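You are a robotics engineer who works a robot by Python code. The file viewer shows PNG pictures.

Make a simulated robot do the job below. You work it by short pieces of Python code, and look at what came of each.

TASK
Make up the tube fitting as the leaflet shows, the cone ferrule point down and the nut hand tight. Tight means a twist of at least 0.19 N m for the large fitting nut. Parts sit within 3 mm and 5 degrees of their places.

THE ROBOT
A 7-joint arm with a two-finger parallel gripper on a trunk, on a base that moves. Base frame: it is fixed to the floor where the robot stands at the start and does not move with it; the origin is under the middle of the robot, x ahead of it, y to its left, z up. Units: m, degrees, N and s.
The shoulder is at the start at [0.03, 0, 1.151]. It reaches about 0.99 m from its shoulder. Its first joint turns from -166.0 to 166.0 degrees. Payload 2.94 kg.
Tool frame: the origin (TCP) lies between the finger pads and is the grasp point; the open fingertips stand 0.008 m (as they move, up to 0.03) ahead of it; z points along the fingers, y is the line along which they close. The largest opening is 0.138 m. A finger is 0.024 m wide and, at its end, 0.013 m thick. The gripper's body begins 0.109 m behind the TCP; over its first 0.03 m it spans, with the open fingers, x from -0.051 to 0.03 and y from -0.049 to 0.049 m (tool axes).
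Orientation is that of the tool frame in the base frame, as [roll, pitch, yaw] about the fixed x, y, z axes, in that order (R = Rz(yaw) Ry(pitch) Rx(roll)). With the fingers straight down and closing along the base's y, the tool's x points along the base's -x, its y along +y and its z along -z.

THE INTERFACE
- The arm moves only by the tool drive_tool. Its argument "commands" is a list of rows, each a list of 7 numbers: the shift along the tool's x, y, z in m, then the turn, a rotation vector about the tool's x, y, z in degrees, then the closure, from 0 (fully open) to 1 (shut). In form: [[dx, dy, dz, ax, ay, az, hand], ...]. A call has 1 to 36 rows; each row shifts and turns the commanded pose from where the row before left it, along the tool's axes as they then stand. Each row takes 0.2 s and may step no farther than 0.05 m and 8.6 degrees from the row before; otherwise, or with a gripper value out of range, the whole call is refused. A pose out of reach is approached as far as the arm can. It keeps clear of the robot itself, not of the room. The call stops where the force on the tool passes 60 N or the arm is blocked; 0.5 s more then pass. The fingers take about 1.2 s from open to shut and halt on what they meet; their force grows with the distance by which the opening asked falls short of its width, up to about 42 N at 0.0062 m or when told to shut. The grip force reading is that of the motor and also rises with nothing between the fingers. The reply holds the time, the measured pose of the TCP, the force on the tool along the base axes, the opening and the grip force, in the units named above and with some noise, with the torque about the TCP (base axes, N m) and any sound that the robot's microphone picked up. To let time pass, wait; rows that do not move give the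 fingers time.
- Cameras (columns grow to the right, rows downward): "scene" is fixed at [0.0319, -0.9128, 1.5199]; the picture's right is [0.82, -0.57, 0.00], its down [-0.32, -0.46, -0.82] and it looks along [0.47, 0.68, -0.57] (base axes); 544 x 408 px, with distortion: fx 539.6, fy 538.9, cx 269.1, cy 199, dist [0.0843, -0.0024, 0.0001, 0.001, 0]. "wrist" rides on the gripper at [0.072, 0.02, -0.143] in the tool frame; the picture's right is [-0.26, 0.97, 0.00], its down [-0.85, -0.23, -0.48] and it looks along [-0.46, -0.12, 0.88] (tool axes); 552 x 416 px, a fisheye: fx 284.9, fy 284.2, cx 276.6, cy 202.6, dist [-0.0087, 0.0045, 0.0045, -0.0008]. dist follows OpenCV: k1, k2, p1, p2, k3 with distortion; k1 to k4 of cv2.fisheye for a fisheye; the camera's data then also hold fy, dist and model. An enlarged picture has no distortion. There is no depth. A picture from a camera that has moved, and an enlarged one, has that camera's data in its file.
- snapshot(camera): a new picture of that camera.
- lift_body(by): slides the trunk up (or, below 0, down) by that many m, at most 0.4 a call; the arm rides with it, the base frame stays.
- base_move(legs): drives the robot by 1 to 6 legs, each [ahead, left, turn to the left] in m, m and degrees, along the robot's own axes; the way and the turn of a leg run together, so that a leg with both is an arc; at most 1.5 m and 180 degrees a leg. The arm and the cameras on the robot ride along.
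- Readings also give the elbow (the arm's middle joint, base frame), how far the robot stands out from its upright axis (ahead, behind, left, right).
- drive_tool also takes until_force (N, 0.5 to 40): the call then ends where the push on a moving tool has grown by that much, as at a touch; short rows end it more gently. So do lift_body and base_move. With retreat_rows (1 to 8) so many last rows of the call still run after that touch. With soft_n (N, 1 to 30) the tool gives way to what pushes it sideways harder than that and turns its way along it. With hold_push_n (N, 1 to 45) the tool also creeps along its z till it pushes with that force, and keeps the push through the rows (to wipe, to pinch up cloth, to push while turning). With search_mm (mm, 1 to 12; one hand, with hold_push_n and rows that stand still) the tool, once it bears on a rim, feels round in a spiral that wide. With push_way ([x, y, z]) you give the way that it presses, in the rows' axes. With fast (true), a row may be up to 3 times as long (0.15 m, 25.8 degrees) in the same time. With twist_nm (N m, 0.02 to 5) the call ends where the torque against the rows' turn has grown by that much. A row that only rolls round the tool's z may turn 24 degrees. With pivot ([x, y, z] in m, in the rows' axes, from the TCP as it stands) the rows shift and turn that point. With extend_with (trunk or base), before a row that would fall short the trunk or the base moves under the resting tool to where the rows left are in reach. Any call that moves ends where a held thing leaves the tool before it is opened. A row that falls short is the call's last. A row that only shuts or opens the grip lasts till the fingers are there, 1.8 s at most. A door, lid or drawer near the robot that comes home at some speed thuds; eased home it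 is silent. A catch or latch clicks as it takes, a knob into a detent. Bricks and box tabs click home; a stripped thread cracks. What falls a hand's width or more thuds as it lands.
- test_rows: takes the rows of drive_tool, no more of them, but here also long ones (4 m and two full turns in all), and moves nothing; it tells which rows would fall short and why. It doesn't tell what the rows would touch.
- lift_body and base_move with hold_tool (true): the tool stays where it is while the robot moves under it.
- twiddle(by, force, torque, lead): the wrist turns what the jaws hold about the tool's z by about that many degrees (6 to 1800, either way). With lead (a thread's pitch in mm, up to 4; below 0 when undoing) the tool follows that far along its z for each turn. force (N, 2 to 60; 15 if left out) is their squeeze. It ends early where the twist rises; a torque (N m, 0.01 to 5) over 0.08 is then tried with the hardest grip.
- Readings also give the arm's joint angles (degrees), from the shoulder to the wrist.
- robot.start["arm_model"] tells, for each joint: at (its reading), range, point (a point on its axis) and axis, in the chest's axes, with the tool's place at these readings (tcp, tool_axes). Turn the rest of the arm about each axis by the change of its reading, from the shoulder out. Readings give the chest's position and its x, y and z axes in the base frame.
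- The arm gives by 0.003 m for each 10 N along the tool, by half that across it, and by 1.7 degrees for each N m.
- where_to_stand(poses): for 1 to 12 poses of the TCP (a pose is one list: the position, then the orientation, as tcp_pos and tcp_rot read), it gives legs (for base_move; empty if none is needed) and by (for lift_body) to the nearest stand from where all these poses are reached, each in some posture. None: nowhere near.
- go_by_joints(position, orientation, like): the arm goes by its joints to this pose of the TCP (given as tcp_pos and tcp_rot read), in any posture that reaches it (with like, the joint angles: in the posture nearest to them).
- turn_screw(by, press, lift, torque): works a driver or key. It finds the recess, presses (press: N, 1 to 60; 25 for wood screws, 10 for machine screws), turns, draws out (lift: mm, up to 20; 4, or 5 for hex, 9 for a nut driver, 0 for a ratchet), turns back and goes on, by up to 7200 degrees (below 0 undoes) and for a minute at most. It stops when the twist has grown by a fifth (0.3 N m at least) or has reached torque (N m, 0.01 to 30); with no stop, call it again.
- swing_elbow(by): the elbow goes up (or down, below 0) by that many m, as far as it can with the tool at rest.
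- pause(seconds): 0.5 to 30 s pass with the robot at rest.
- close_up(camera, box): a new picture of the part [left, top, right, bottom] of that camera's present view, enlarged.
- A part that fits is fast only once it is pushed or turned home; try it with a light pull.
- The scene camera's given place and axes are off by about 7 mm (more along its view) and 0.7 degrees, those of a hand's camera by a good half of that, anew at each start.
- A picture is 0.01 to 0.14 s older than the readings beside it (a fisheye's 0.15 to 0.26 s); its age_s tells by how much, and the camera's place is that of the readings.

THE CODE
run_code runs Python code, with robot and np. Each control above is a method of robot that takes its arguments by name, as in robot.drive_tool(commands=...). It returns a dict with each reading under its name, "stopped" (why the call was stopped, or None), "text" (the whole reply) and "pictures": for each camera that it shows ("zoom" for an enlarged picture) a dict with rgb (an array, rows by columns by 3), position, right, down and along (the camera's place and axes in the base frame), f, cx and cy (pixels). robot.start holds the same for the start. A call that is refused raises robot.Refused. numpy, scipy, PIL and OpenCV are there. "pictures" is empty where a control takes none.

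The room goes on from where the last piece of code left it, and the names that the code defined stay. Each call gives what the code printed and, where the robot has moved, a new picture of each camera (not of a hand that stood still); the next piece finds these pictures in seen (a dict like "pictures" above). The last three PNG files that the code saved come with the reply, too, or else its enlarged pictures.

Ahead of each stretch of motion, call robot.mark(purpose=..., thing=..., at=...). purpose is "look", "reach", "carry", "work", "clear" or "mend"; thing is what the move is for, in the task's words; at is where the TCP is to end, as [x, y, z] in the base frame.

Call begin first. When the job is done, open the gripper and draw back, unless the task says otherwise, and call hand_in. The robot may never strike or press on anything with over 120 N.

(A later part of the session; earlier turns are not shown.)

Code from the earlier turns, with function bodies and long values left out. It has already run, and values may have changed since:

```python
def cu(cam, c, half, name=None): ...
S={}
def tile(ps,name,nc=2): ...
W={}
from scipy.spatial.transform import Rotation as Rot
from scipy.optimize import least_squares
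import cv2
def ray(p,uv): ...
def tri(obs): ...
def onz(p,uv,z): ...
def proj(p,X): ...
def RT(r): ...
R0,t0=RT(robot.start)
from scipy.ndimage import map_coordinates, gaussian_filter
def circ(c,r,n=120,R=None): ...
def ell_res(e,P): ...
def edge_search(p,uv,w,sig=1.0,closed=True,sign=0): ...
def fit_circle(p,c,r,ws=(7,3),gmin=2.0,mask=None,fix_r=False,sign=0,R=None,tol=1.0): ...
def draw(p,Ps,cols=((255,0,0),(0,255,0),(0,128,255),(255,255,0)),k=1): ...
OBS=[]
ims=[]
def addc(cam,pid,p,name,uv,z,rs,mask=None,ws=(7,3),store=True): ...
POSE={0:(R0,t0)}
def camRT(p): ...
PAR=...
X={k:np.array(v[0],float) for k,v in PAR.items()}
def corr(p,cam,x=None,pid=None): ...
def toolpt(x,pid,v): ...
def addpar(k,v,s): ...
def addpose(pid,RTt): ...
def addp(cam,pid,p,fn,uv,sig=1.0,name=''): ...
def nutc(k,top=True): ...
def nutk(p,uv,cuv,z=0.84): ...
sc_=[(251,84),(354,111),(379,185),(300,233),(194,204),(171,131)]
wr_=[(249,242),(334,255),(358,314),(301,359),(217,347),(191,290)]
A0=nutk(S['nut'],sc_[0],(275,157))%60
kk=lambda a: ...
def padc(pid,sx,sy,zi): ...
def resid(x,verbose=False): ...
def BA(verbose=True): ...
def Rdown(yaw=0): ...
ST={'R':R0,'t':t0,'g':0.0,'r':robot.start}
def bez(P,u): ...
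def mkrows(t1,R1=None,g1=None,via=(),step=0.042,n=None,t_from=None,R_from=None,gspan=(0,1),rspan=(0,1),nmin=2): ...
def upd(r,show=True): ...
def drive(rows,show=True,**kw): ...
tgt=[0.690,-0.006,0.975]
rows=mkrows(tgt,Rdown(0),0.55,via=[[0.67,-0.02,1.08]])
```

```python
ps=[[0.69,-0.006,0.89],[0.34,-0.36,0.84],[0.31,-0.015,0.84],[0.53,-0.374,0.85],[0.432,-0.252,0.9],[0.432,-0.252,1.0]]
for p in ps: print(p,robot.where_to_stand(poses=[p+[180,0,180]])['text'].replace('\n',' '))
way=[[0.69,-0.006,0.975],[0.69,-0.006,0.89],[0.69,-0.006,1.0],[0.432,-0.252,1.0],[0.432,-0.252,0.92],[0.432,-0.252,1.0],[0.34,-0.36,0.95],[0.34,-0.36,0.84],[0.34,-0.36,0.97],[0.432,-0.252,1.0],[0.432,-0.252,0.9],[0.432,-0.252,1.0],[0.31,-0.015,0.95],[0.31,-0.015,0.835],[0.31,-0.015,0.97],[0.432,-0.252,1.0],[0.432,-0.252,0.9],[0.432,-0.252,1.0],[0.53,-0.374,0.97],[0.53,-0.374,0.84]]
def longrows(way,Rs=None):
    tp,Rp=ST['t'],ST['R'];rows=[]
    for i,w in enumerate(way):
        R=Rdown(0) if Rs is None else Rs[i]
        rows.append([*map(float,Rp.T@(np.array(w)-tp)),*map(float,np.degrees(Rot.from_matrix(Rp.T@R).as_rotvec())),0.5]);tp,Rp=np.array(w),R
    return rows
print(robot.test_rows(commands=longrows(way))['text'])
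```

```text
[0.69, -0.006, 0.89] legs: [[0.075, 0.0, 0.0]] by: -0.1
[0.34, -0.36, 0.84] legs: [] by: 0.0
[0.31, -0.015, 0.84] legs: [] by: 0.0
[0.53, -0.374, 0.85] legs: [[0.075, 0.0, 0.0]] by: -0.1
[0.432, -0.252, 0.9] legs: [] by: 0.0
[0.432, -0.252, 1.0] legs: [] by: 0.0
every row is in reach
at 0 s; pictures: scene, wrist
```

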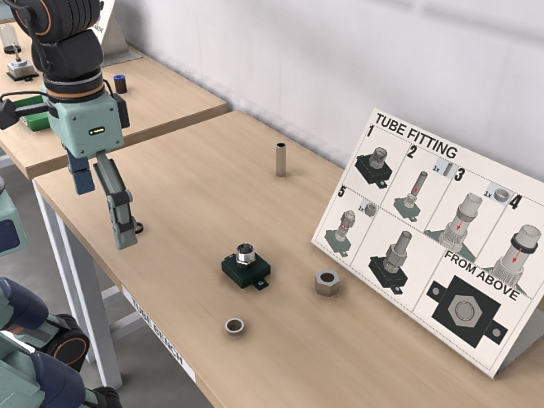

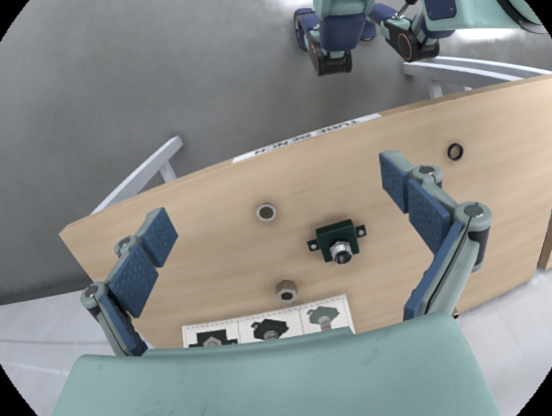

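```python
robot.mark(purpose='reach',thing='tube',at=[0.690,-0.006,0.90])
r=drive(rows)
```

```text
clock: 4.3
tcp_pos: [0.6895, -0.0071, 0.9759]
tcp_rot: [179.7, 0.1, -180.0]
force: [0.2, -0.3, 0.0]
torque: [0.03, 0.02, 0.04]
grip_width: 0.0627
finger_force: 0.1
joint angles: [-12.2, 58.5, -30.3, 52.8, 26.8, 74.3, -12.5]
elbow: [0.349, 0.0519, 1.3152]
joints allow a turn about the tool's z of: [190.0, -180.0]
trunk travel left (down, up): [-0.371, 0.082]
robot x, y, heading: [0.002, -0.0015, 0.0]
stands out: [0.741, 0.283, 0.283, 0.283]
chest position: [0.0003, -0.0, 1.1518]
chest axes: [[1.0, 0.0, -0.0001], [0.0, 1.0, 0.0], [0.0001, 0.0, 1.0]]
at 4 s; pictures: scene, wrist
```

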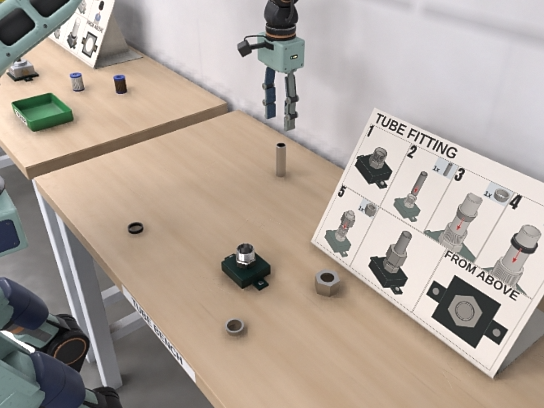

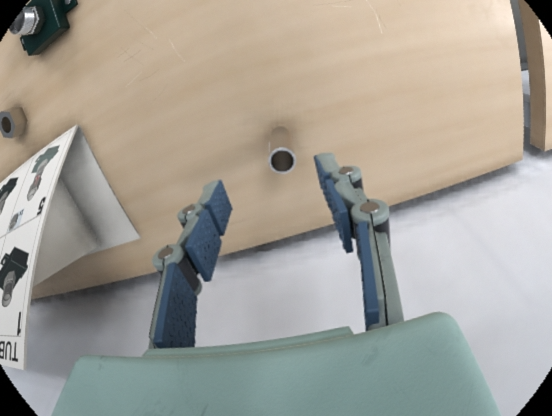

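```python
addpose(1,RT(r))
W1={};S1={}
W1['tube']=cu('wrist',(281,152),26)
W1['fl']=cu('wrist',(205,215),32)
W1['fr']=cu('wrist',(340,190),32)
W1['nut']=cu('wrist',(35,122),26)
W1['body']=cu('wrist',(40,30),28)
S1['f']=cu('scene',(280,112),26)
S1['back']=cu('scene',(136,228),20)
tile([W1['tube'],W1['fl'],W1['fr'],W1['nut']],'a.png')
tile([W1['body'],S1['f'],S1['back']],'b.png')
p=W1['fl'];R,t=POSE[1]
print(R.T@(p['position']-t),R.T@p['right'],R.T@p['down'],R.T@p['along'])
```

```text
[ 0.0724  0.0199 -0.1435] [-0.2618  0.9651  0.0003] [-0.8484 -0.2299 -0.4767] [-0.4601 -0.1251  0.879 ]
at 4 s; pictures: a.png, b.png
```

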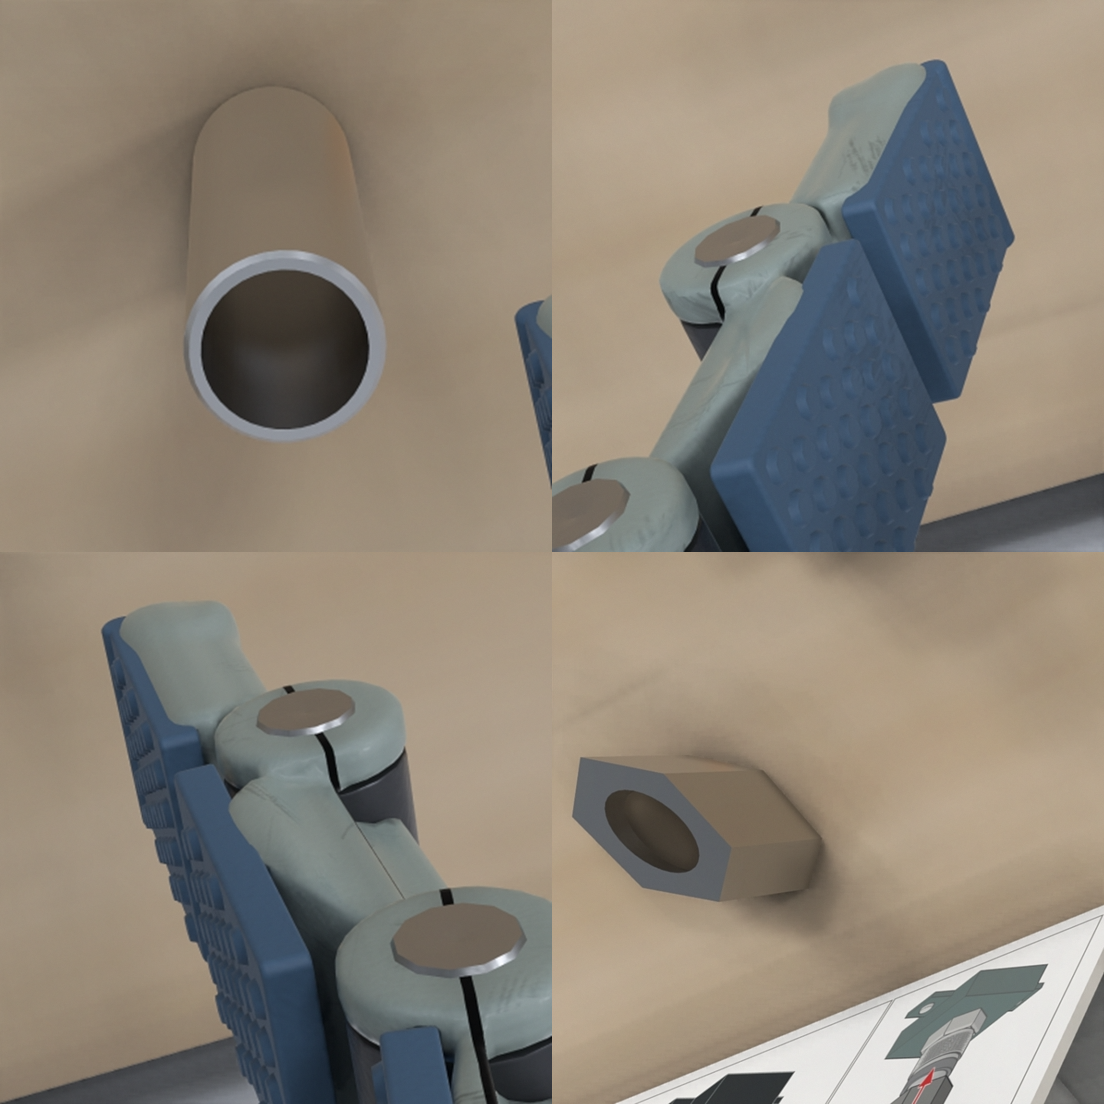

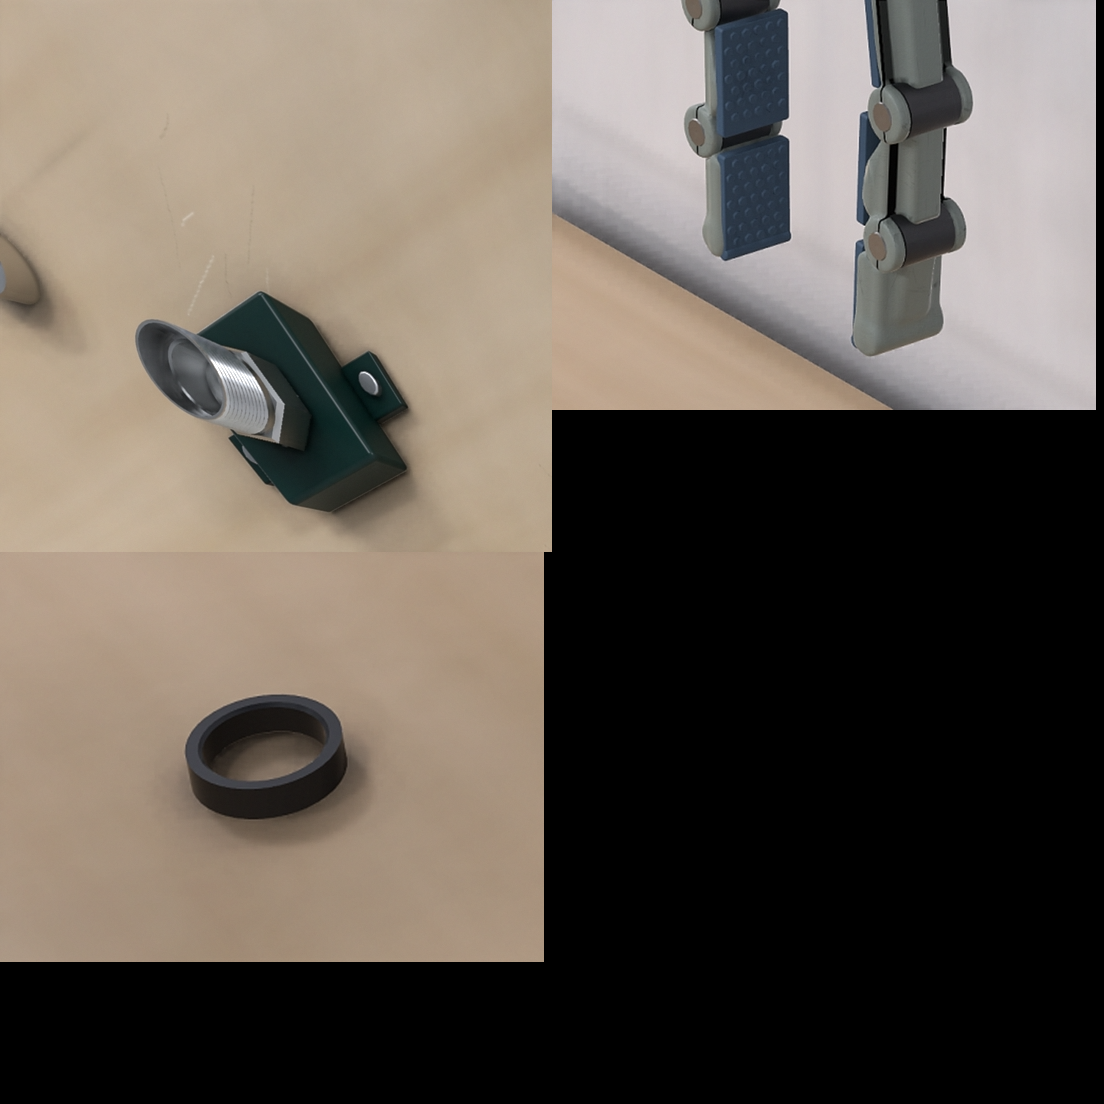

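```python
CAMP={0:camRT(W['fl']),1:camRT(W1['fl'])}
Rm0=np.stack([[-0.2618,0.9651,0.0003],[-0.8484,-0.2299,-0.4767],[-0.4601,-0.1251,0.879]],1);Rm0=Rot.from_matrix(Rm0).as_matrix()
addpar('mt',[72,20,-143],0.5);addpar('mr',[0,0,0],0.3)
def tool_from_cam(Rc,tc,x=None):
    x=X if x is None else x
    Rm=Rot.from_rotvec(np.radians(x['mr'])).as_matrix()@Rm0
    R=Rot.from_matrix(Rc).as_matrix()@Rm.T
    return R,tc-R@x['mt']*1e-3
def toolpt(x,pid,v):
    R,t=tool_from_cam(*CAMP[pid],x)
    dR=Rot.from_rotvec(np.radians(x[f'pr{pid}'])).as_matrix()
    return t+x[f'pt{pid}']*1e-3+dR@R@(np.array(v)*1e-3)
READ=[(CAMP[0],POSE[0]),(CAMP[1],POSE[1])]
_resid=resid
def resid(x,verbose=False):
    out=[_resid(x,verbose)]
    for c,(R,t) in READ:
        Rt,tt=tool_from_cam(*c,x)
        out+= [(tt-t)*1e3/0.7,np.degrees(Rot.from_matrix(R.T@Rt).as_rotvec())/0.13]
    return np.concatenate(out)
OBS=[o for o in OBS if not (o[3]=='pt' and o[4][2] in('back',))]
ims=[]
addc('w',1,W1['tube'],'tube',(285.5,349),0.90,{'i':0.0099},ws=(9,3))
addc('w',1,W1['nut'],'nut',(100,279),0.84,{'i':0.0125})
addc('w',1,W1['body'],'body',(180,369),0.87,{'o':0.0166},ws=(4,2))
addc('s',None,S1['back'],'back',(264,189),0.823,{'o':0.0158},ws=(4,2))
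tile(ims,'a.png')
for u in [(29,205),(113,221),(180,295),(168,349),(91,336),(20,269)]:
    addp('w',1,W1['nut'],nutc(kk(nutk(W1['nut'],u,(100,279)))),u,1.5,'nutc')
addp('w',1,W1['body'],lambda x:x['scrL']*1e-3,(368,383),1.5,'scr')
addpar('pad1',[31.35,25],[1,6]);addpar('cap1',[42,-10],10);addpar('capb1',[45,-50],15)
def padc1(pid,key,sx,sy,back): return lambda x: toolpt(x,pid,[sx*x['pad'][0],sy*x[key][0],x[key][1]+(x['pad'][3]-x['pad'][2] if back else 0)])
def capc(pid,key,sy): return lambda x: toolpt(x,pid,[x['cap'][0],sy*x[key][-2],x[key][-1]])
addp('w',1,W1['fl'],padc1(1,'pad1',1,-1,0),(391,60),4,'pad');addp('w',1,W1['fl'],padc1(1,'pad1',-1,-1,0),(464,240),4,'pad')
addp('w',1,W1['fr'],padc1(1,'pad1',1,1,0),(101,70),4,'pad')
addp('s',None,S1['f'],padc1(1,'pad1',1,1,0),(175,261),2,'pad');addp('s',None,S1['f'],padc1(1,'pad1',-1,1,0),(239,241),2,'pad')
addp('w',1,W1['fl'],capc(1,'cap1',-1),(185.5,239),1,'cap');addp('w',1,W1['fr'],capc(1,'cap1',1),(306,157),1,'cap')
addp('w',1,W1['fr'],capc(1,'capb1',1),(458,384),1,'capb')
addp('s',None,S1['f'],capc(1,'cap1',1),(144,132.5),1,'cap');addp('s',None,S1['f'],capc(1,'cap1',-1),(325.5,246),1,'cap');addp('s',None,S1['f'],capc(1,'capb1',-1),(330.5,116),1,'capb')
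addp('w',0,W['fl'],capc(0,'cap',-1),(182,227),1,'cap');addp('w',0,W['fr'],capc(0,'cap',1),(336,168),1,'cap')
addp('s',None,S['fn'],capc(0,'cap',-1),(231,267),2,'cap')
BA()
```

```text
w tube i [ 0.6962 -0.0035  0.9   ] 18.89 120 0.13
w nut i [ 0.5452 -0.3565  0.84  ] 24.32 120 0.08
w body o [ 0.4503 -0.2395  0.87  ] 31.89 101 0.33
s back o [ 0.324  -0.0016  0.823 ] 32.13 115 0.42
s None ('cone', 'o') mean 0.03 sd 0.18
s None ('cone', 'i') mean 0.05 sd 0.15
w 0 ('cone', 'o') mean -0.04 sd 0.20
w 0 ('cone', 'i') mean -0.06 sd 0.14
s None ('body', 'o') mean -0.42 sd 0.56
w 0 ('body', 'o') mean -0.12 sd 0.51
s None ('nut', 'i') mean 0.05 sd 0.31
w 0 ('nut', 'i') mean -0.10 sd 0.24
w 0 ('back', 'o') mean -0.16 sd 0.24
w 0 ('back', 'i') mean 0.01 sd 0.50
s None ('tube', 'i') mean 0.11 sd 0.19
s None nutc [171. 131.] [ 0.0927 -1.9715]
w 0 nutb [249. 167.] [-3.2618  1.4484]
w 0 pad [279. 204.] [ 7.5053 -3.2362]
w 0 pad [115. 257.] [ 3.8126 -7.6346]
w 0 pad [211. 194.] [-4.6008  2.7469]
w 0 pad [215. 361.] [0.0573 6.5535]
w 1 ('tube', 'i') mean -0.04 sd 0.13
w 1 ('nut', 'i') mean 0.05 sd 0.16
w 1 ('body', 'o') mean 0.75 sd 0.34
s None ('back', 'o') mean 0.11 sd 0.28
w 1 nutc [113. 221.] [-2.5208  0.0908]
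w 1 nutc [ 20. 269.] [ 0.1048 -4.2229]
cost 91.93392461230849
wt [  2.92  -0.2  -11.78] [0.5  1.29 2.38]
wr [-0.1   0.06  0.1 ] [0.1  0.1  0.07]
st [  0.95   2.03 -11.56] [1.46 2.37 3.05]
sr [-0.32 -0.29  0.01] [0.07 0.07 0.09]
wf [-0.03] [0.15]
sf [-0.28] [0.24]
cone [ 340.13 -361.78  817.89] [0.72 0.75 2.65]
body [ 434.84 -250.41  865.42] [0.66 0.67 2.66]
nut [ 535.64 -374.49  834.14] [0.74 0.76 2.7 ]
back [313.35  -1.29 815.81] [0.83 1.18 2.79]
tube [699.04  -0.26 892.38] [0.68 0.63 2.74]
cone_o [16.23] [0.04]
cone_i [12.72] [0.04]
body_o [16.58] [0.05]
nut_i [12.91] [0.04]
back_o [16.21] [0.05]
back_i [13.39] [0.08]
tube_i [10.28] [0.03]
nutR [23.7] [0.08]
nutA [3.21] [0.2]
table [806.65] [2.72]
pad [ 11.98  70.36   1.99 -32.6 ] [0.15 0.34 2.59 2.58]
cap [ 13.38  83.31 -35.62] [0.27 0.29 2.58]
scrR [ 438.15 -297.98  814.22] [0.93 0.87 2.79]
scrL [ 432.26 -203.52  813.42] [0.81 0.83 2.73]
pt0 [ 0.02  0.4  -0.21] [0.39 0.45 0.4 ]
pr0 [ 0.16 -0.07  0.07] [0.09 0.08 0.06]
pt1 [0.32 0.24 1.24] [0.44 0.41 0.76]
pr1 [-0.09  0.06 -0.1 ] [0.08 0.08 0.07]
mt [  71.97   19.79 -142.71] [0.4  0.41 0.39]
mr [-0.03  0.03  0.04] [0.08 0.08 0.07]
pad1 [31.87 21.66] [0.29 2.6 ]
cap1 [ 45.55 -14.97] [0.15 2.59]
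capb1 [ 46.61 -55.17] [0.17 2.58]
at 4 s; pictures: a.png
```

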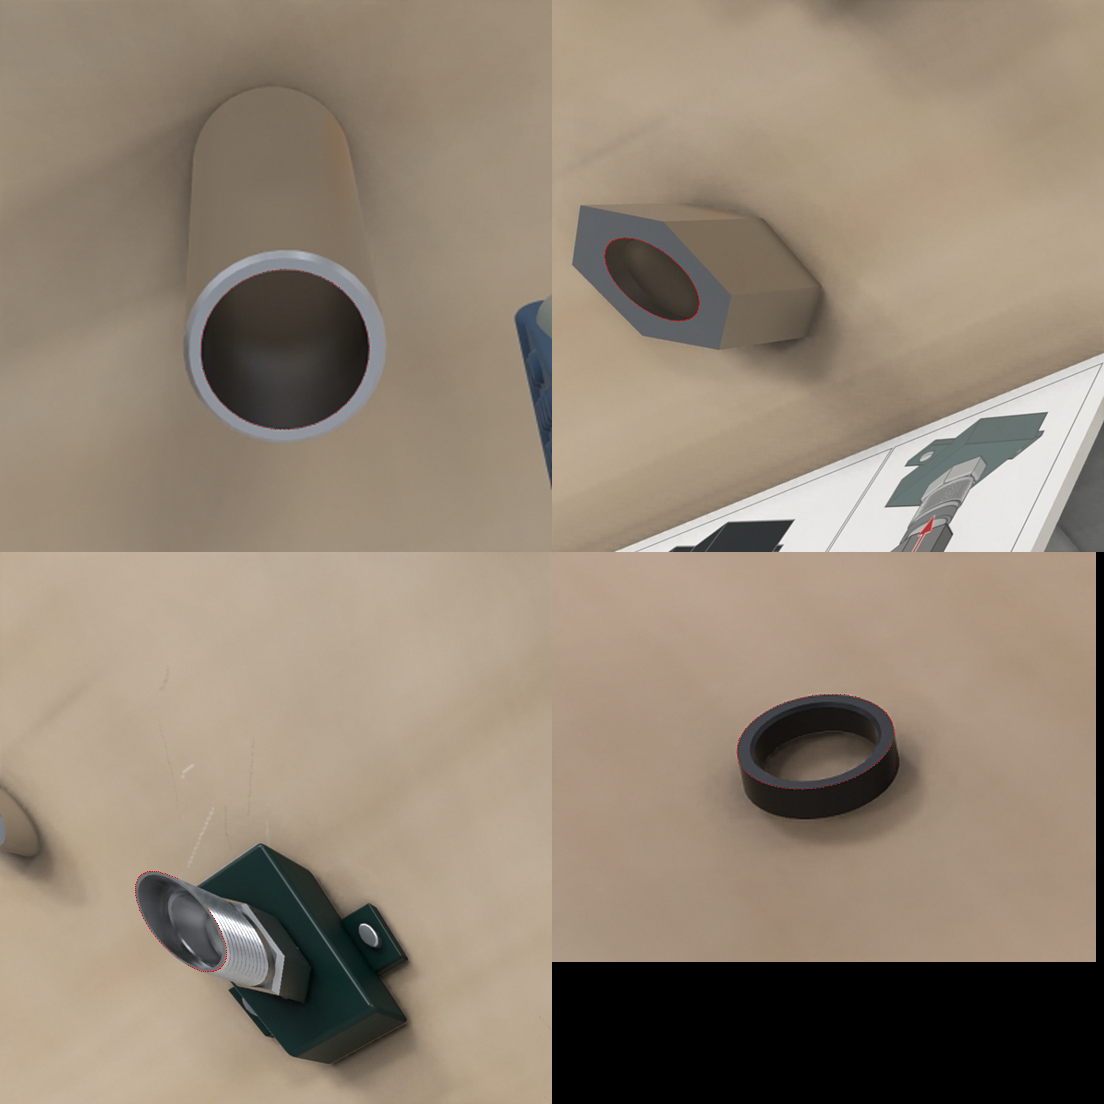

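```python
def BA(verbose=True,its=8,show=None):
    keys=list(PAR);ns=np.cumsum([0]+[len(X[k]) for k in keys])
    un=lambda v:{k:v[ns[i]:ns[i+1]].copy() for i,k in enumerate(keys)}
    v=np.concatenate([X[k] for k in keys])
    for it in range(its):
        r0=resid(un(v))
        if it in(0,1,3):
            J=np.stack([(resid(un(v+1e-3*e))-r0)/1e-3 for e in np.eye(len(v))],1)
        w=1/np.sqrt(1+(r0/2)**2)
        H=J.T@(w[:,None]*J);dv=-np.linalg.solve(H,J.T@(w*r0));v=v+dv
    X.update(un(v));sd=un(np.sqrt(np.diag(np.linalg.inv(H))))
    r0=resid(X,verbose);print('cost',0.5*(r0**2).sum(),'last',np.abs(dv).max())
    for k in keys:
        if show is None or k in show: print(k,np.round(X[k],2),np.round(sd[k],2))
BA()
```

```text
s None ('cone', 'o') mean 0.03 sd 0.15
s None ('cone', 'i') mean 0.05 sd 0.13
w 0 ('cone', 'o') mean -0.04 sd 0.19
w 0 ('cone', 'i') mean -0.06 sd 0.13
s None ('body', 'o') mean -0.40 sd 0.53
w 0 ('body', 'o') mean -0.09 sd 0.53
s None ('nut', 'i') mean 0.07 sd 0.23
w 0 ('nut', 'i') mean -0.07 sd 0.28
w 0 ('back', 'o') mean -0.05 sd 0.30
w 0 ('back', 'i') mean -0.00 sd 0.45
s None ('tube', 'i') mean -0.03 sd 0.17
s None nutc [171. 131.] [ 0.1065 -1.8105]
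w 0 nutb [249. 167.] [-3.1133  1.3153]
w 0 pad [279. 204.] [ 6.5077 -3.0442]
w 0 pad [366. 328.] [2.2324 4.6625]
w 0 pad [115. 257.] [ 3.0308 -6.425 ]
w 0 pad [211. 194.] [-5.5994  2.9888]
w 0 pad [215. 361.] [-0.8661  7.0962]
w 1 ('tube', 'i') mean 0.01 sd 0.14
w 1 ('nut', 'i') mean -0.02 sd 0.27
w 1 ('body', 'o') mean 0.74 sd 0.39
s None ('back', 'o') mean 0.03 sd 0.22
w 1 nutc [ 20. 269.] [-0.0465 -4.0559]
cost 72.6926205493093 last 4.4022054662928345e-05
wt [ 3.07 -2.7  -5.13] [0.46 0.64 1.11]
wr [0.01 0.16 0.06] [0.09 0.09 0.07]
st [ 2.91  5.25 -9.08] [1.36 1.37 2.32]
sr [-0.49 -0.36  0.04] [0.06 0.07 0.08]
wf [-0.01] [0.14]
sf [-0.12] [0.19]
cone [ 340.82 -361.74  809.82] [0.66 0.7  1.16]
body [ 435.72 -250.14  857.09] [0.62 0.63 1.14]
nut [ 536.79 -374.2   825.51] [0.69 0.71 1.21]
back [314.01  -0.01 806.66] [0.77 1.12 1.37]
tube [699.61  -0.16 883.45] [0.62 0.59 1.17]
cone_o [16.24] [0.04]
cone_i [12.73] [0.04]
body_o [16.57] [0.05]
nut_i [12.91] [0.03]
back_o [16.23] [0.04]
back_i [13.44] [0.07]
tube_i [10.3] [0.03]
nutR [23.72] [0.08]
nutA [3.28] [0.18]
table [797.91] [1.24]
pad [ 11.94  70.04   8.08 -26.27] [0.14 0.29 0.92 0.99]
cap [ 13.02  83.33 -28.73] [0.25 0.27 1.03]
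scrR [ 438.99 -297.72  805.75] [0.89 0.83 1.43]
scrL [ 432.99 -203.19  805.04] [0.76 0.79 1.27]
pt0 [ 0.09  0.05 -0.05] [0.39 0.39 0.38]
pr0 [ 0.07 -0.03  0.07] [0.07 0.07 0.06]
pt1 [-0.09 -0.03  0.07] [0.39 0.39 0.38]
pr1 [-0.08 -0.01 -0.09] [0.06 0.07 0.06]
mt [  72.44   19.62 -143.06] [0.38 0.39 0.36]
mr [-0.03  0.05  0.08] [0.08 0.08 0.07]
pad1 [31.74 28.51] [0.28 1.07]
cap1 [45.59 -7.93] [0.14 1.03]
capb1 [ 46.56 -48.3 ] [0.16 1.03]
at 4 s; pictures: none, as the robot has not moved
```

```python
AM=robot.start['arm_model']
def fk(r):
    q=np.array(r['joint angles']);T=np.eye(4)
    for a,p,d in zip(AM['axis'],AM['point'],q-np.array(AM['at'])):
        a=np.array(a)/np.linalg.norm(a);Rj=Rot.from_rotvec(a*np.radians(d)).as_matrix();M=np.eye(4);M[:3,:3]=Rj;M[:3,3]=np.array(p)-Rj@p;T=T@M
    t=T[:3,:3]@AM['tcp']+T[:3,3];R=T[:3,:3]@np.array(AM['tool_axes']).T
    C=np.array(r['chest axes']).T
    return C@R,C@t+r['chest position']
def dev(R,yaw=0): return np.degrees(Rot.from_matrix(R@Rdown(yaw).T).as_rotvec())
def show(r):
    R,t=RT(r);print('read',t,dev(R))
    R,t=fk(r);print('fk  ',t,dev(R))
    if 'wrist' in r['pictures']:
        R,t=tool_from_cam(*camRT(r['pictures']['wrist']));print('cam ',t,dev(R))
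show(robot.start);show(ST['r'])
for p in [seen['wrist'],W1['fl'],robot.snapshot(camera='wrist')['pictures']['wrist']]:
    R,t=tool_from_cam(*camRT(p));print('cam ',t,dev(R))
```

```text
read [ 0.1819 -0.3036  1.0866] [-0.1001  0.0999  0.1001]
fk   [ 0.1812 -0.3036  1.0874] [0.0753 0.088  0.0414]
cam  [ 0.181  -0.3052  1.0861] [-0.0164  0.0213  0.0151]
read [ 0.6895 -0.0071  0.9759] [ 0.3    -0.1     0.0003]
fk   [ 0.6897 -0.0072  0.9775] [ 0.2393 -0.0469 -0.0443]
cam  [ 0.6896 -0.0069  0.9764] [ 0.2666 -0.1512  0.0782]
cam  [ 0.6896 -0.0069  0.9764] [ 0.2666 -0.1512  0.0782]
cam  [ 0.6896 -0.0069  0.9764] [ 0.2666 -0.1512  0.0782]
at 4 s; pictures: none, as the robot has not moved
```

```python
def best(r):
    R1,t1=RT(r)
    p=r['pictures'].get('wrist') or robot.snapshot(camera='wrist')['pictures']['wrist']
    R2,t2=tool_from_cam(*camRT(p));R3,t3=fk(r)
    return Rot.from_matrix([R1,R2,R3]).mean().as_matrix(),(t1+t2)/2
ST['R'],ST['t']=best(ST['r'])
LOG=[robot.start,ST['r']]
def upd(r,sh=True):
    ST['R'],ST['t']=best(r);ST['r']=r;LOG.append(r)
    if sh:
        print('\n'.join(l for l in r['text'].split('\n') if not l.startswith(('trunk','robot x','stands','chest axes','elbow'))));show(r)
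robot.mark(purpose='reach',thing='tube',at=[0.6996,-0.0002,0.8835])
rows=mkrows([0.6996,-0.0002,0.8835],Rdown(0),0.65,via=[[0.6996,-0.0002,0.95],[0.6996,-0.0002,0.93]],step=0.02)
r=drive(rows)
```

```text
clock: 6.1
tcp_pos: [0.6998, -0.0015, 0.885]
tcp_rot: [-179.8, 0.2, -180.0]
force: [0.1, -0.7, 0.4]
torque: [-0.05, 0.01, 0.0]
grip_width: 0.0486
finger_force: 0.1
joint angles: [-12.4, 67.3, -30.1, 51.4, 29.9, 67.3, -12.6]
joints allow a turn about the tool's z of: [190.0, -180.0]
chest position: [0.0003, -0.0, 1.1521]
read [ 0.6998 -0.0015  0.885 ] [-0.2    -0.2    -0.0003]
fk   [ 0.7004 -0.0007  0.885 ] [-0.1828 -0.1302 -0.0473]
at 6 s; pictures: scene, wrist
```

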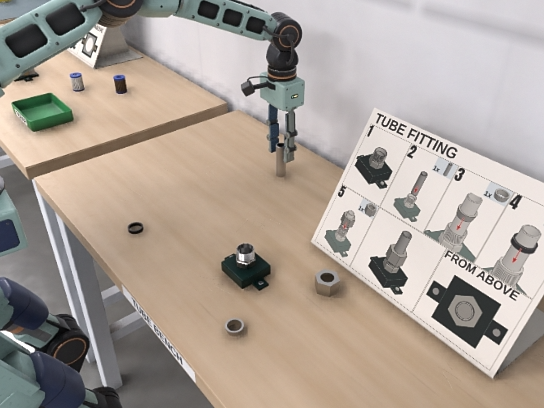

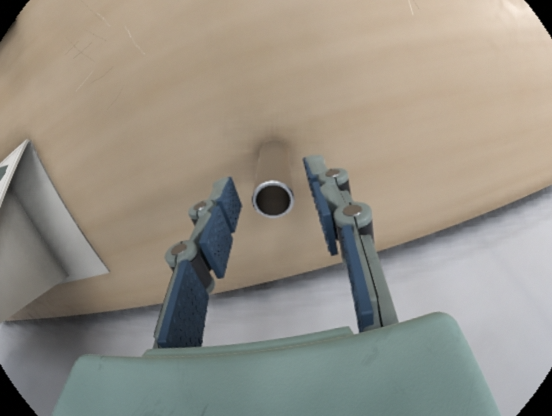

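```python
def newpose(pid,r,p):
    addpose(pid,RT(r));CAMP[pid]=camRT(p);READ.append((CAMP[pid],POSE[pid]))
    PAR[f'pt{pid}']=([0,0,0],0.5);PAR[f'pr{pid}']=([0,0,0],0.08)
W2={};S2={}
W2['tube']=cu('wrist',(273,180),36)
W2['f']=cu('wrist',(272,212),80)
S2['f']=cu('scene',(282,155),26)
newpose(2,r,W2['tube'])
R,t=tool_from_cam(*CAMP[2]);print(t,dev(R))
ims=[]
def addc2(cam,pid,p,name,nms,ws=(8,3),store=True,mask=None,sign=0):
    q=corr(p,cam);Ps=[]
    for nm in nms:
        c,rr,P,sd=fit_circle(q,X[name]*1e-3,X[name.rstrip('0123456789')+'_'+nm][0]*1e-3,ws=ws,mask=mask,sign=sign)
        print(cam,name,nm,c,round(rr*2000,2),len(P),round(sd,2));Ps.append(P)
        if store: OBS.append((cam,pid,p,'circ',(name,nm),P))
    ims.append(draw(p,Ps));return c
c=addc2('w',2,W2['tube'],'tube','i',ws=(14,6,3),sign=1)
print('in tool',R.T@(c-t))
tile(ims+[W2['f'],S2['f']],'a.png')
```

```text
[ 0.6984 -0.0007  0.8837] [-0.2219 -0.0372  0.037 ]
w tube i [0.6971 0.0011 0.8834] 20.49 120 0.13
in tool [0.0012 0.0018 0.0002]
at 6 s; pictures: a.png
```

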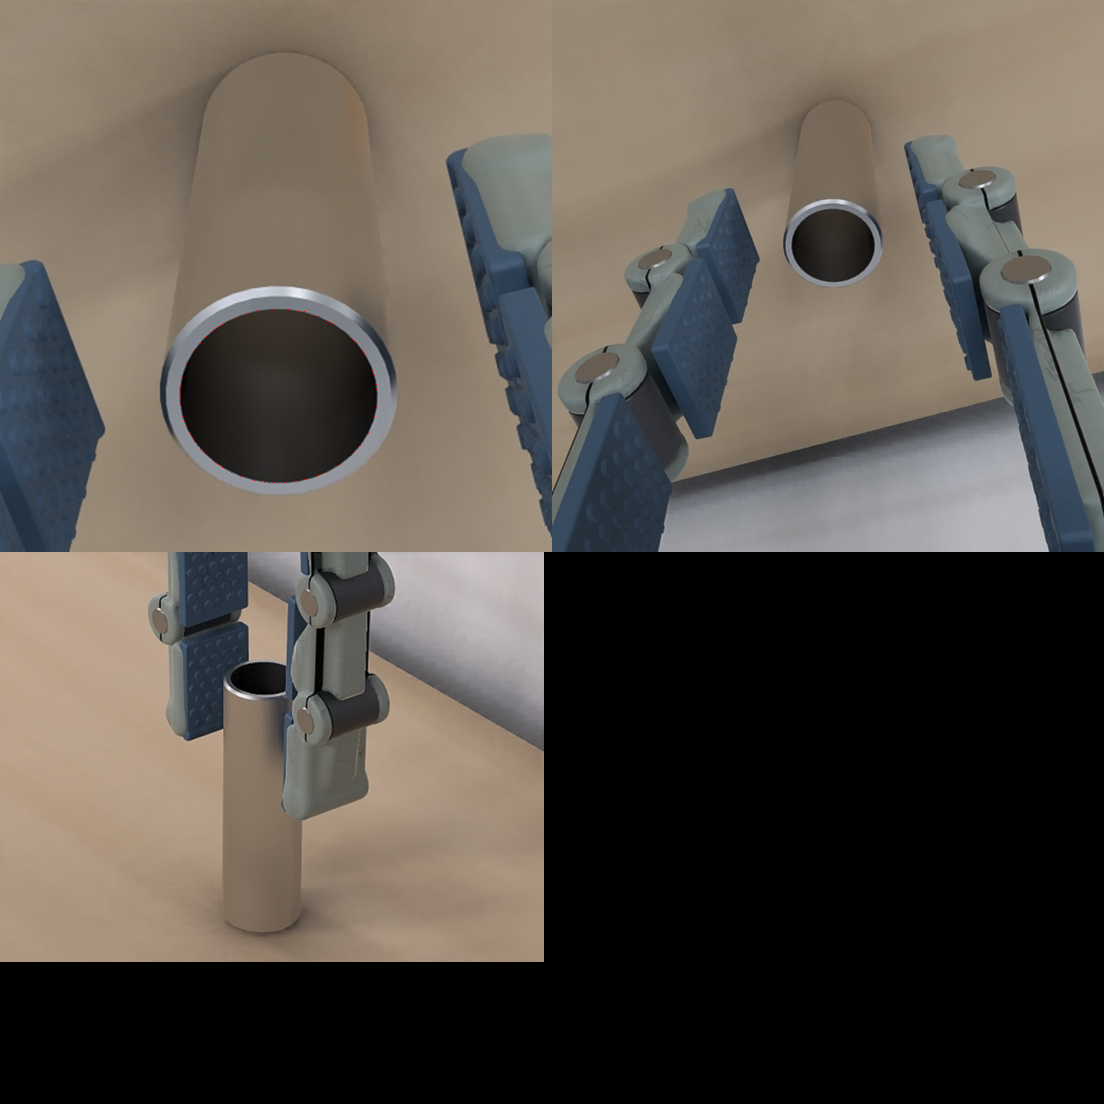

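```python
def truepose(pid,x=None):
    x=X if x is None else x
    R,t=tool_from_cam(*CAMP[pid],x)
    return Rot.from_rotvec(np.radians(x[f'pr{pid}'])).as_matrix()@R,t+x[f'pt{pid}']*1e-3
FKR={0:fk(robot.start),1:fk(LOG[1]),2:fk(r)}
def resid(x,verbose=False):
    out=[_resid(x,verbose)]
    for pid,(R,t) in POSE.items():
        Rt,tt=truepose(pid,x)
        out+= [(tt-t)*1e3/0.7,np.degrees(Rot.from_matrix(R.T@Rt).as_rotvec())/0.11,np.degrees(Rot.from_matrix(FKR[pid][0].T@Rt).as_rotvec())/0.11]
    return np.concatenate(out)
def newpose(pid,r,p):
    addpose(pid,RT(r));CAMP[pid]=camRT(p);FKR[pid]=fk(r)
    PAR[f'pt{pid}']=([0,0,0],0.7);PAR[f'pr{pid}']=([0,0,0],0.1)
for pid in (0,1,2): PAR[f'pt{pid}']=([0,0,0],0.7);PAR[f'pr{pid}']=([0,0,0],0.1)
addpar('cap2',[38.5,-7],10);addpar('capb2',[39,-48],15)
addp('w',2,W2['f'],capc(2,'cap2',-1),(103,259),1,'cap');addp('w',2,W2['f'],capc(2,'cap2',1),(425,177.5),1,'cap')
addp('w',2,W2['f'],capc(2,'capb2',-1),(44,366),1,'capb');addp('w',2,W2['f'],capc(2,'capb2',1),(474,268),1,'capb')
addp('s',None,S2['f'],capc(2,'cap2',1),(160,68.5),1,'cap');addp('s',None,S2['f'],capc(2,'cap2',-1),(305,167.5),1,'cap');addp('s',None,S2['f'],capc(2,'capb2',-1),(309,48),1,'capb')
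BA(False)
R,t=truepose(2);print(t,dev(R),R.T@(X['tube']*1e-3-t))
```

```text
cost 89.15415673841588 last 0.00010258278351569079
wt [ 2.97 -2.37 -4.63] [0.44 0.64 1.09]
wr [0.04 0.14 0.09] [0.09 0.09 0.07]
st [ 2.91  4.17 -7.16] [1.31 1.32 2.34]
sr [-0.55 -0.39  0.11] [0.05 0.06 0.07]
wf [-0.08] [0.13]
sf [-0.16] [0.19]
cone [ 340.65 -360.96  810.08] [0.56 0.59 1.11]
body [ 435.55 -249.52  857.14] [0.5  0.5  1.08]
nut [ 536.42 -373.45  825.41] [0.55 0.6  1.12]
back [313.94   0.29 807.01] [0.67 0.96 1.29]
tube [699.12   0.02 883.11] [0.48 0.41 1.09]
cone_o [16.21] [0.04]
cone_i [12.71] [0.04]
body_o [16.55] [0.05]
nut_i [12.88] [0.03]
back_o [16.2] [0.04]
back_i [13.42] [0.07]
tube_i [10.3] [0.03]
nutR [23.68] [0.08]
nutA [3.26] [0.18]
table [797.83] [1.16]
pad [ 11.92  69.87   8.08 -26.2 ] [0.14 0.27 0.91 0.98]
cap [ 13.01  83.06 -28.7 ] [0.24 0.24 1.01]
scrR [ 438.73 -297.04  805.84] [0.81 0.73 1.37]
scrL [ 432.72 -202.64  805.18] [0.66 0.67 1.22]
pt0 [0.46 1.   0.  ] [0.52 0.53 0.49]
pr0 [0.06 0.05 0.08] [0.07 0.07 0.07]
pt1 [-0.58  0.31 -0.44] [0.42 0.4  0.41]
pr1 [-0.07  0.07 -0.06] [0.07 0.07 0.07]
mt [  72.54   19.84 -142.9 ] [0.4  0.39 0.38]
mr [-0.01  0.08  0.05] [0.07 0.07 0.07]
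pad1 [31.67 28.54] [0.28 1.06]
cap1 [45.46 -7.93] [0.13 1.02]
capb1 [ 46.43 -48.24] [0.15 1.01]
pt2 [ 1.11 -0.67  0.89] [0.43 0.41 0.43]
pr2 [-0.   -0.09 -0.04] [0.07 0.08 0.07]
cap2 [38.32 -6.55] [0.17 1.04]
capb2 [ 39.29 -47.24] [0.17 1.02]
[ 0.6996 -0.0016  0.8847] [-0.1984 -0.1478 -0.0327] [0.0005 0.0016 0.0016]
at 6 s; pictures: none, as the robot has not moved
```

```python
rows=[[0.0003,0.0016,0,0,0,0,0.71],[0,0,0,0,0,0,0.78],[0,0,0,0,0,0,0.85],[0,0,0,0,0,0,0.85]]
r=drive(rows)
W3={};S3={}
W3['tube']=cu('wrist',(273,180),36)
S3['f']=cu('scene',(282,155),26)
tile([W3['tube'],S3['f']],'a.png')
```

```text
clock: 7.3
tcp_pos: [0.7005, 0.001, 0.8845]
tcp_rot: [-179.7, 0.2, -180.0]
force: [0.7, -0.6, -0.4]
mean force: [0.09, -0.23, -0.24]
torque: [0.0, -0.01, 0.0]
grip_width: 0.0249
finger_force: 24.4
joint angles: [-12.6, 67.4, -30.1, 51.2, 29.8, 67.4, -12.3]
joints allow a turn about the tool's z of: [190.0, -180.0]
chest position: [0.0002, -0.0, 1.1521]
read [0.7005 0.001  0.8845] [-0.3    -0.2    -0.0005]
fk   [0.7005 0.0018 0.8849] [-0.2726 -0.0991 -0.0167]
at 7 s; pictures: scene, wrist, a.png
```

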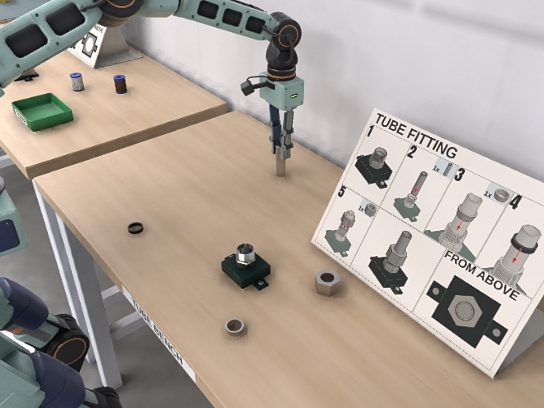

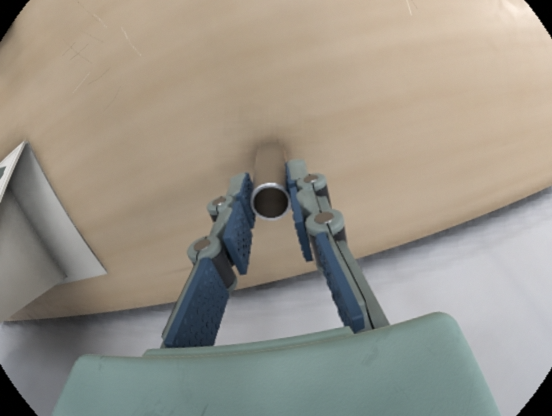

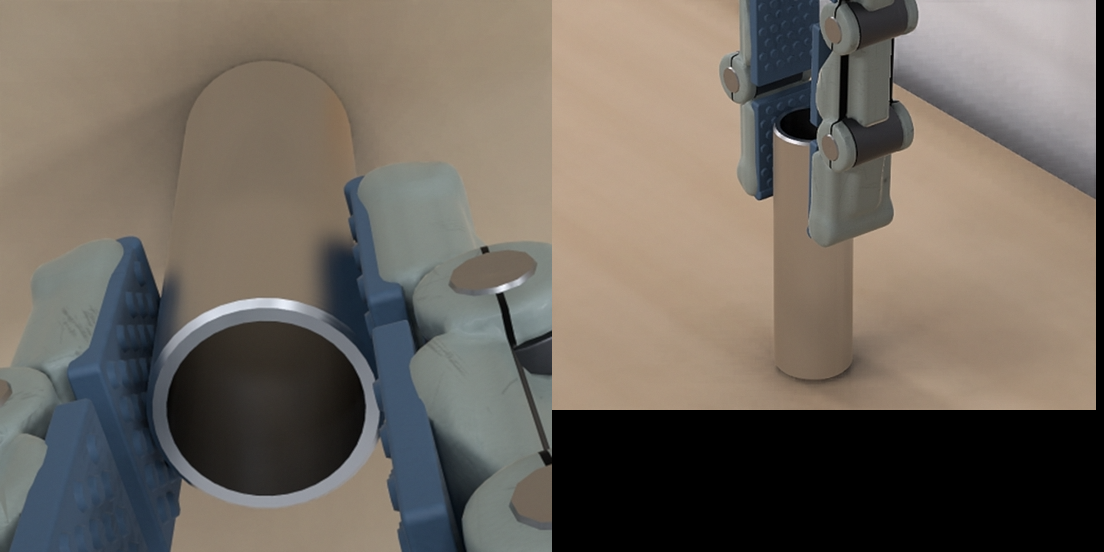

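```python
def undist_scene(uv):
    p=robot.start['pictures']['scene'];K=np.array([[p['f'],0,p['cx']],[0,p['fy'],p['cy']],[0,0,1]])
    n=cv2.undistortPoints(np.array([[uv]],float),K,p['dist'])[0,0]
    return corr(p,'s'),(p['cx']+p['f']*n[0],p['cy']+p['f']*n[1])
a=onz(*undist_scene((311,242)),0.798);b=onz(*undist_scene((492,378)),0.798)
o,d=ray(*undist_scene((374,108)));print('leaflet',a,b,o+d*(a[1]-o[1])/d[1])
tgt=[0.4358,-0.2497,0.953]
robot.mark(purpose='carry',thing='tube',at=tgt)
rows=mkrows(tgt,Rdown(0),via=[[0.70,0.0,0.99],[0.60,-0.05,1.02],[0.4358,-0.2497,1.03]],step=0.036)
print(len(rows),robot.test_rows(commands=rows)['text'])
r=drive(rows)
```

```text
leaflet [ 0.5972 -0.2501  0.798 ] [ 0.6211 -0.6701  0.798 ] [ 0.7376 -0.2501  1.0655]
17 every row is in reach
clock: 11.0
tcp_pos: [0.4344, -0.2496, 0.9537]
tcp_rot: [179.9, 0.1, -180.0]
force: [0.1, 0.4, -0.3]
torque: [0.03, -0.03, -0.02]
grip_width: 0.0249
finger_force: 23.9
joint angles: [3.6, 33.7, -36.2, 106.2, 26.1, 48.6, -52.9]
joints allow a turn about the tool's z of: [250.0, -190.0]
chest position: [0.0002, -0.0001, 1.1515]
read [ 0.4344 -0.2496  0.9537] [ 0.1    -0.1     0.0001]
fk   [ 0.4344 -0.2496  0.955 ] [ 0.1328 -0.0595  0.0064]
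at 11 s; pictures: scene, wrist
```

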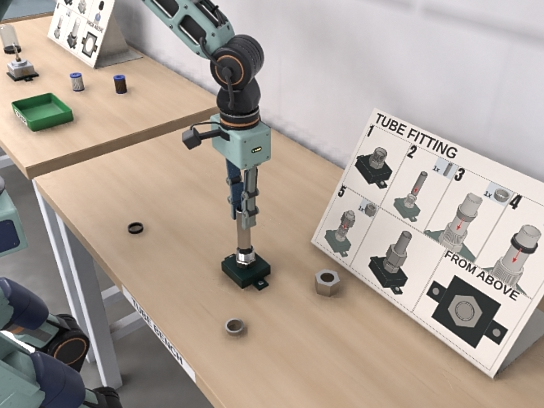

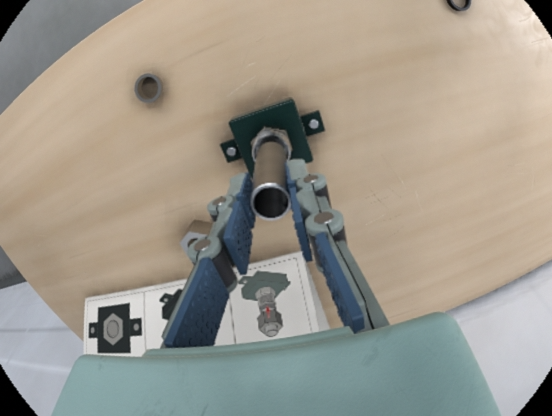

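```python
W4={};S4={}
W4['tube']=cu('wrist',(273,180),36)
W4['body']=cu('wrist',(272,146),24)
W4['blk']=cu('wrist',(272,140),44)
W4['cone']=cu('wrist',(149,88),24)
S4['b']=cu('scene',(245,245),24)
S4['f']=cu('scene',(243,215),34)
newpose(4,r,W4['tube'])
tile([W4['tube'],W4['body'],W4['blk'],W4['cone']],'a.png')
tile([S4['b'],S4['f']],'b.png')
```

```text
at 11 s; pictures: a.png, b.png
```

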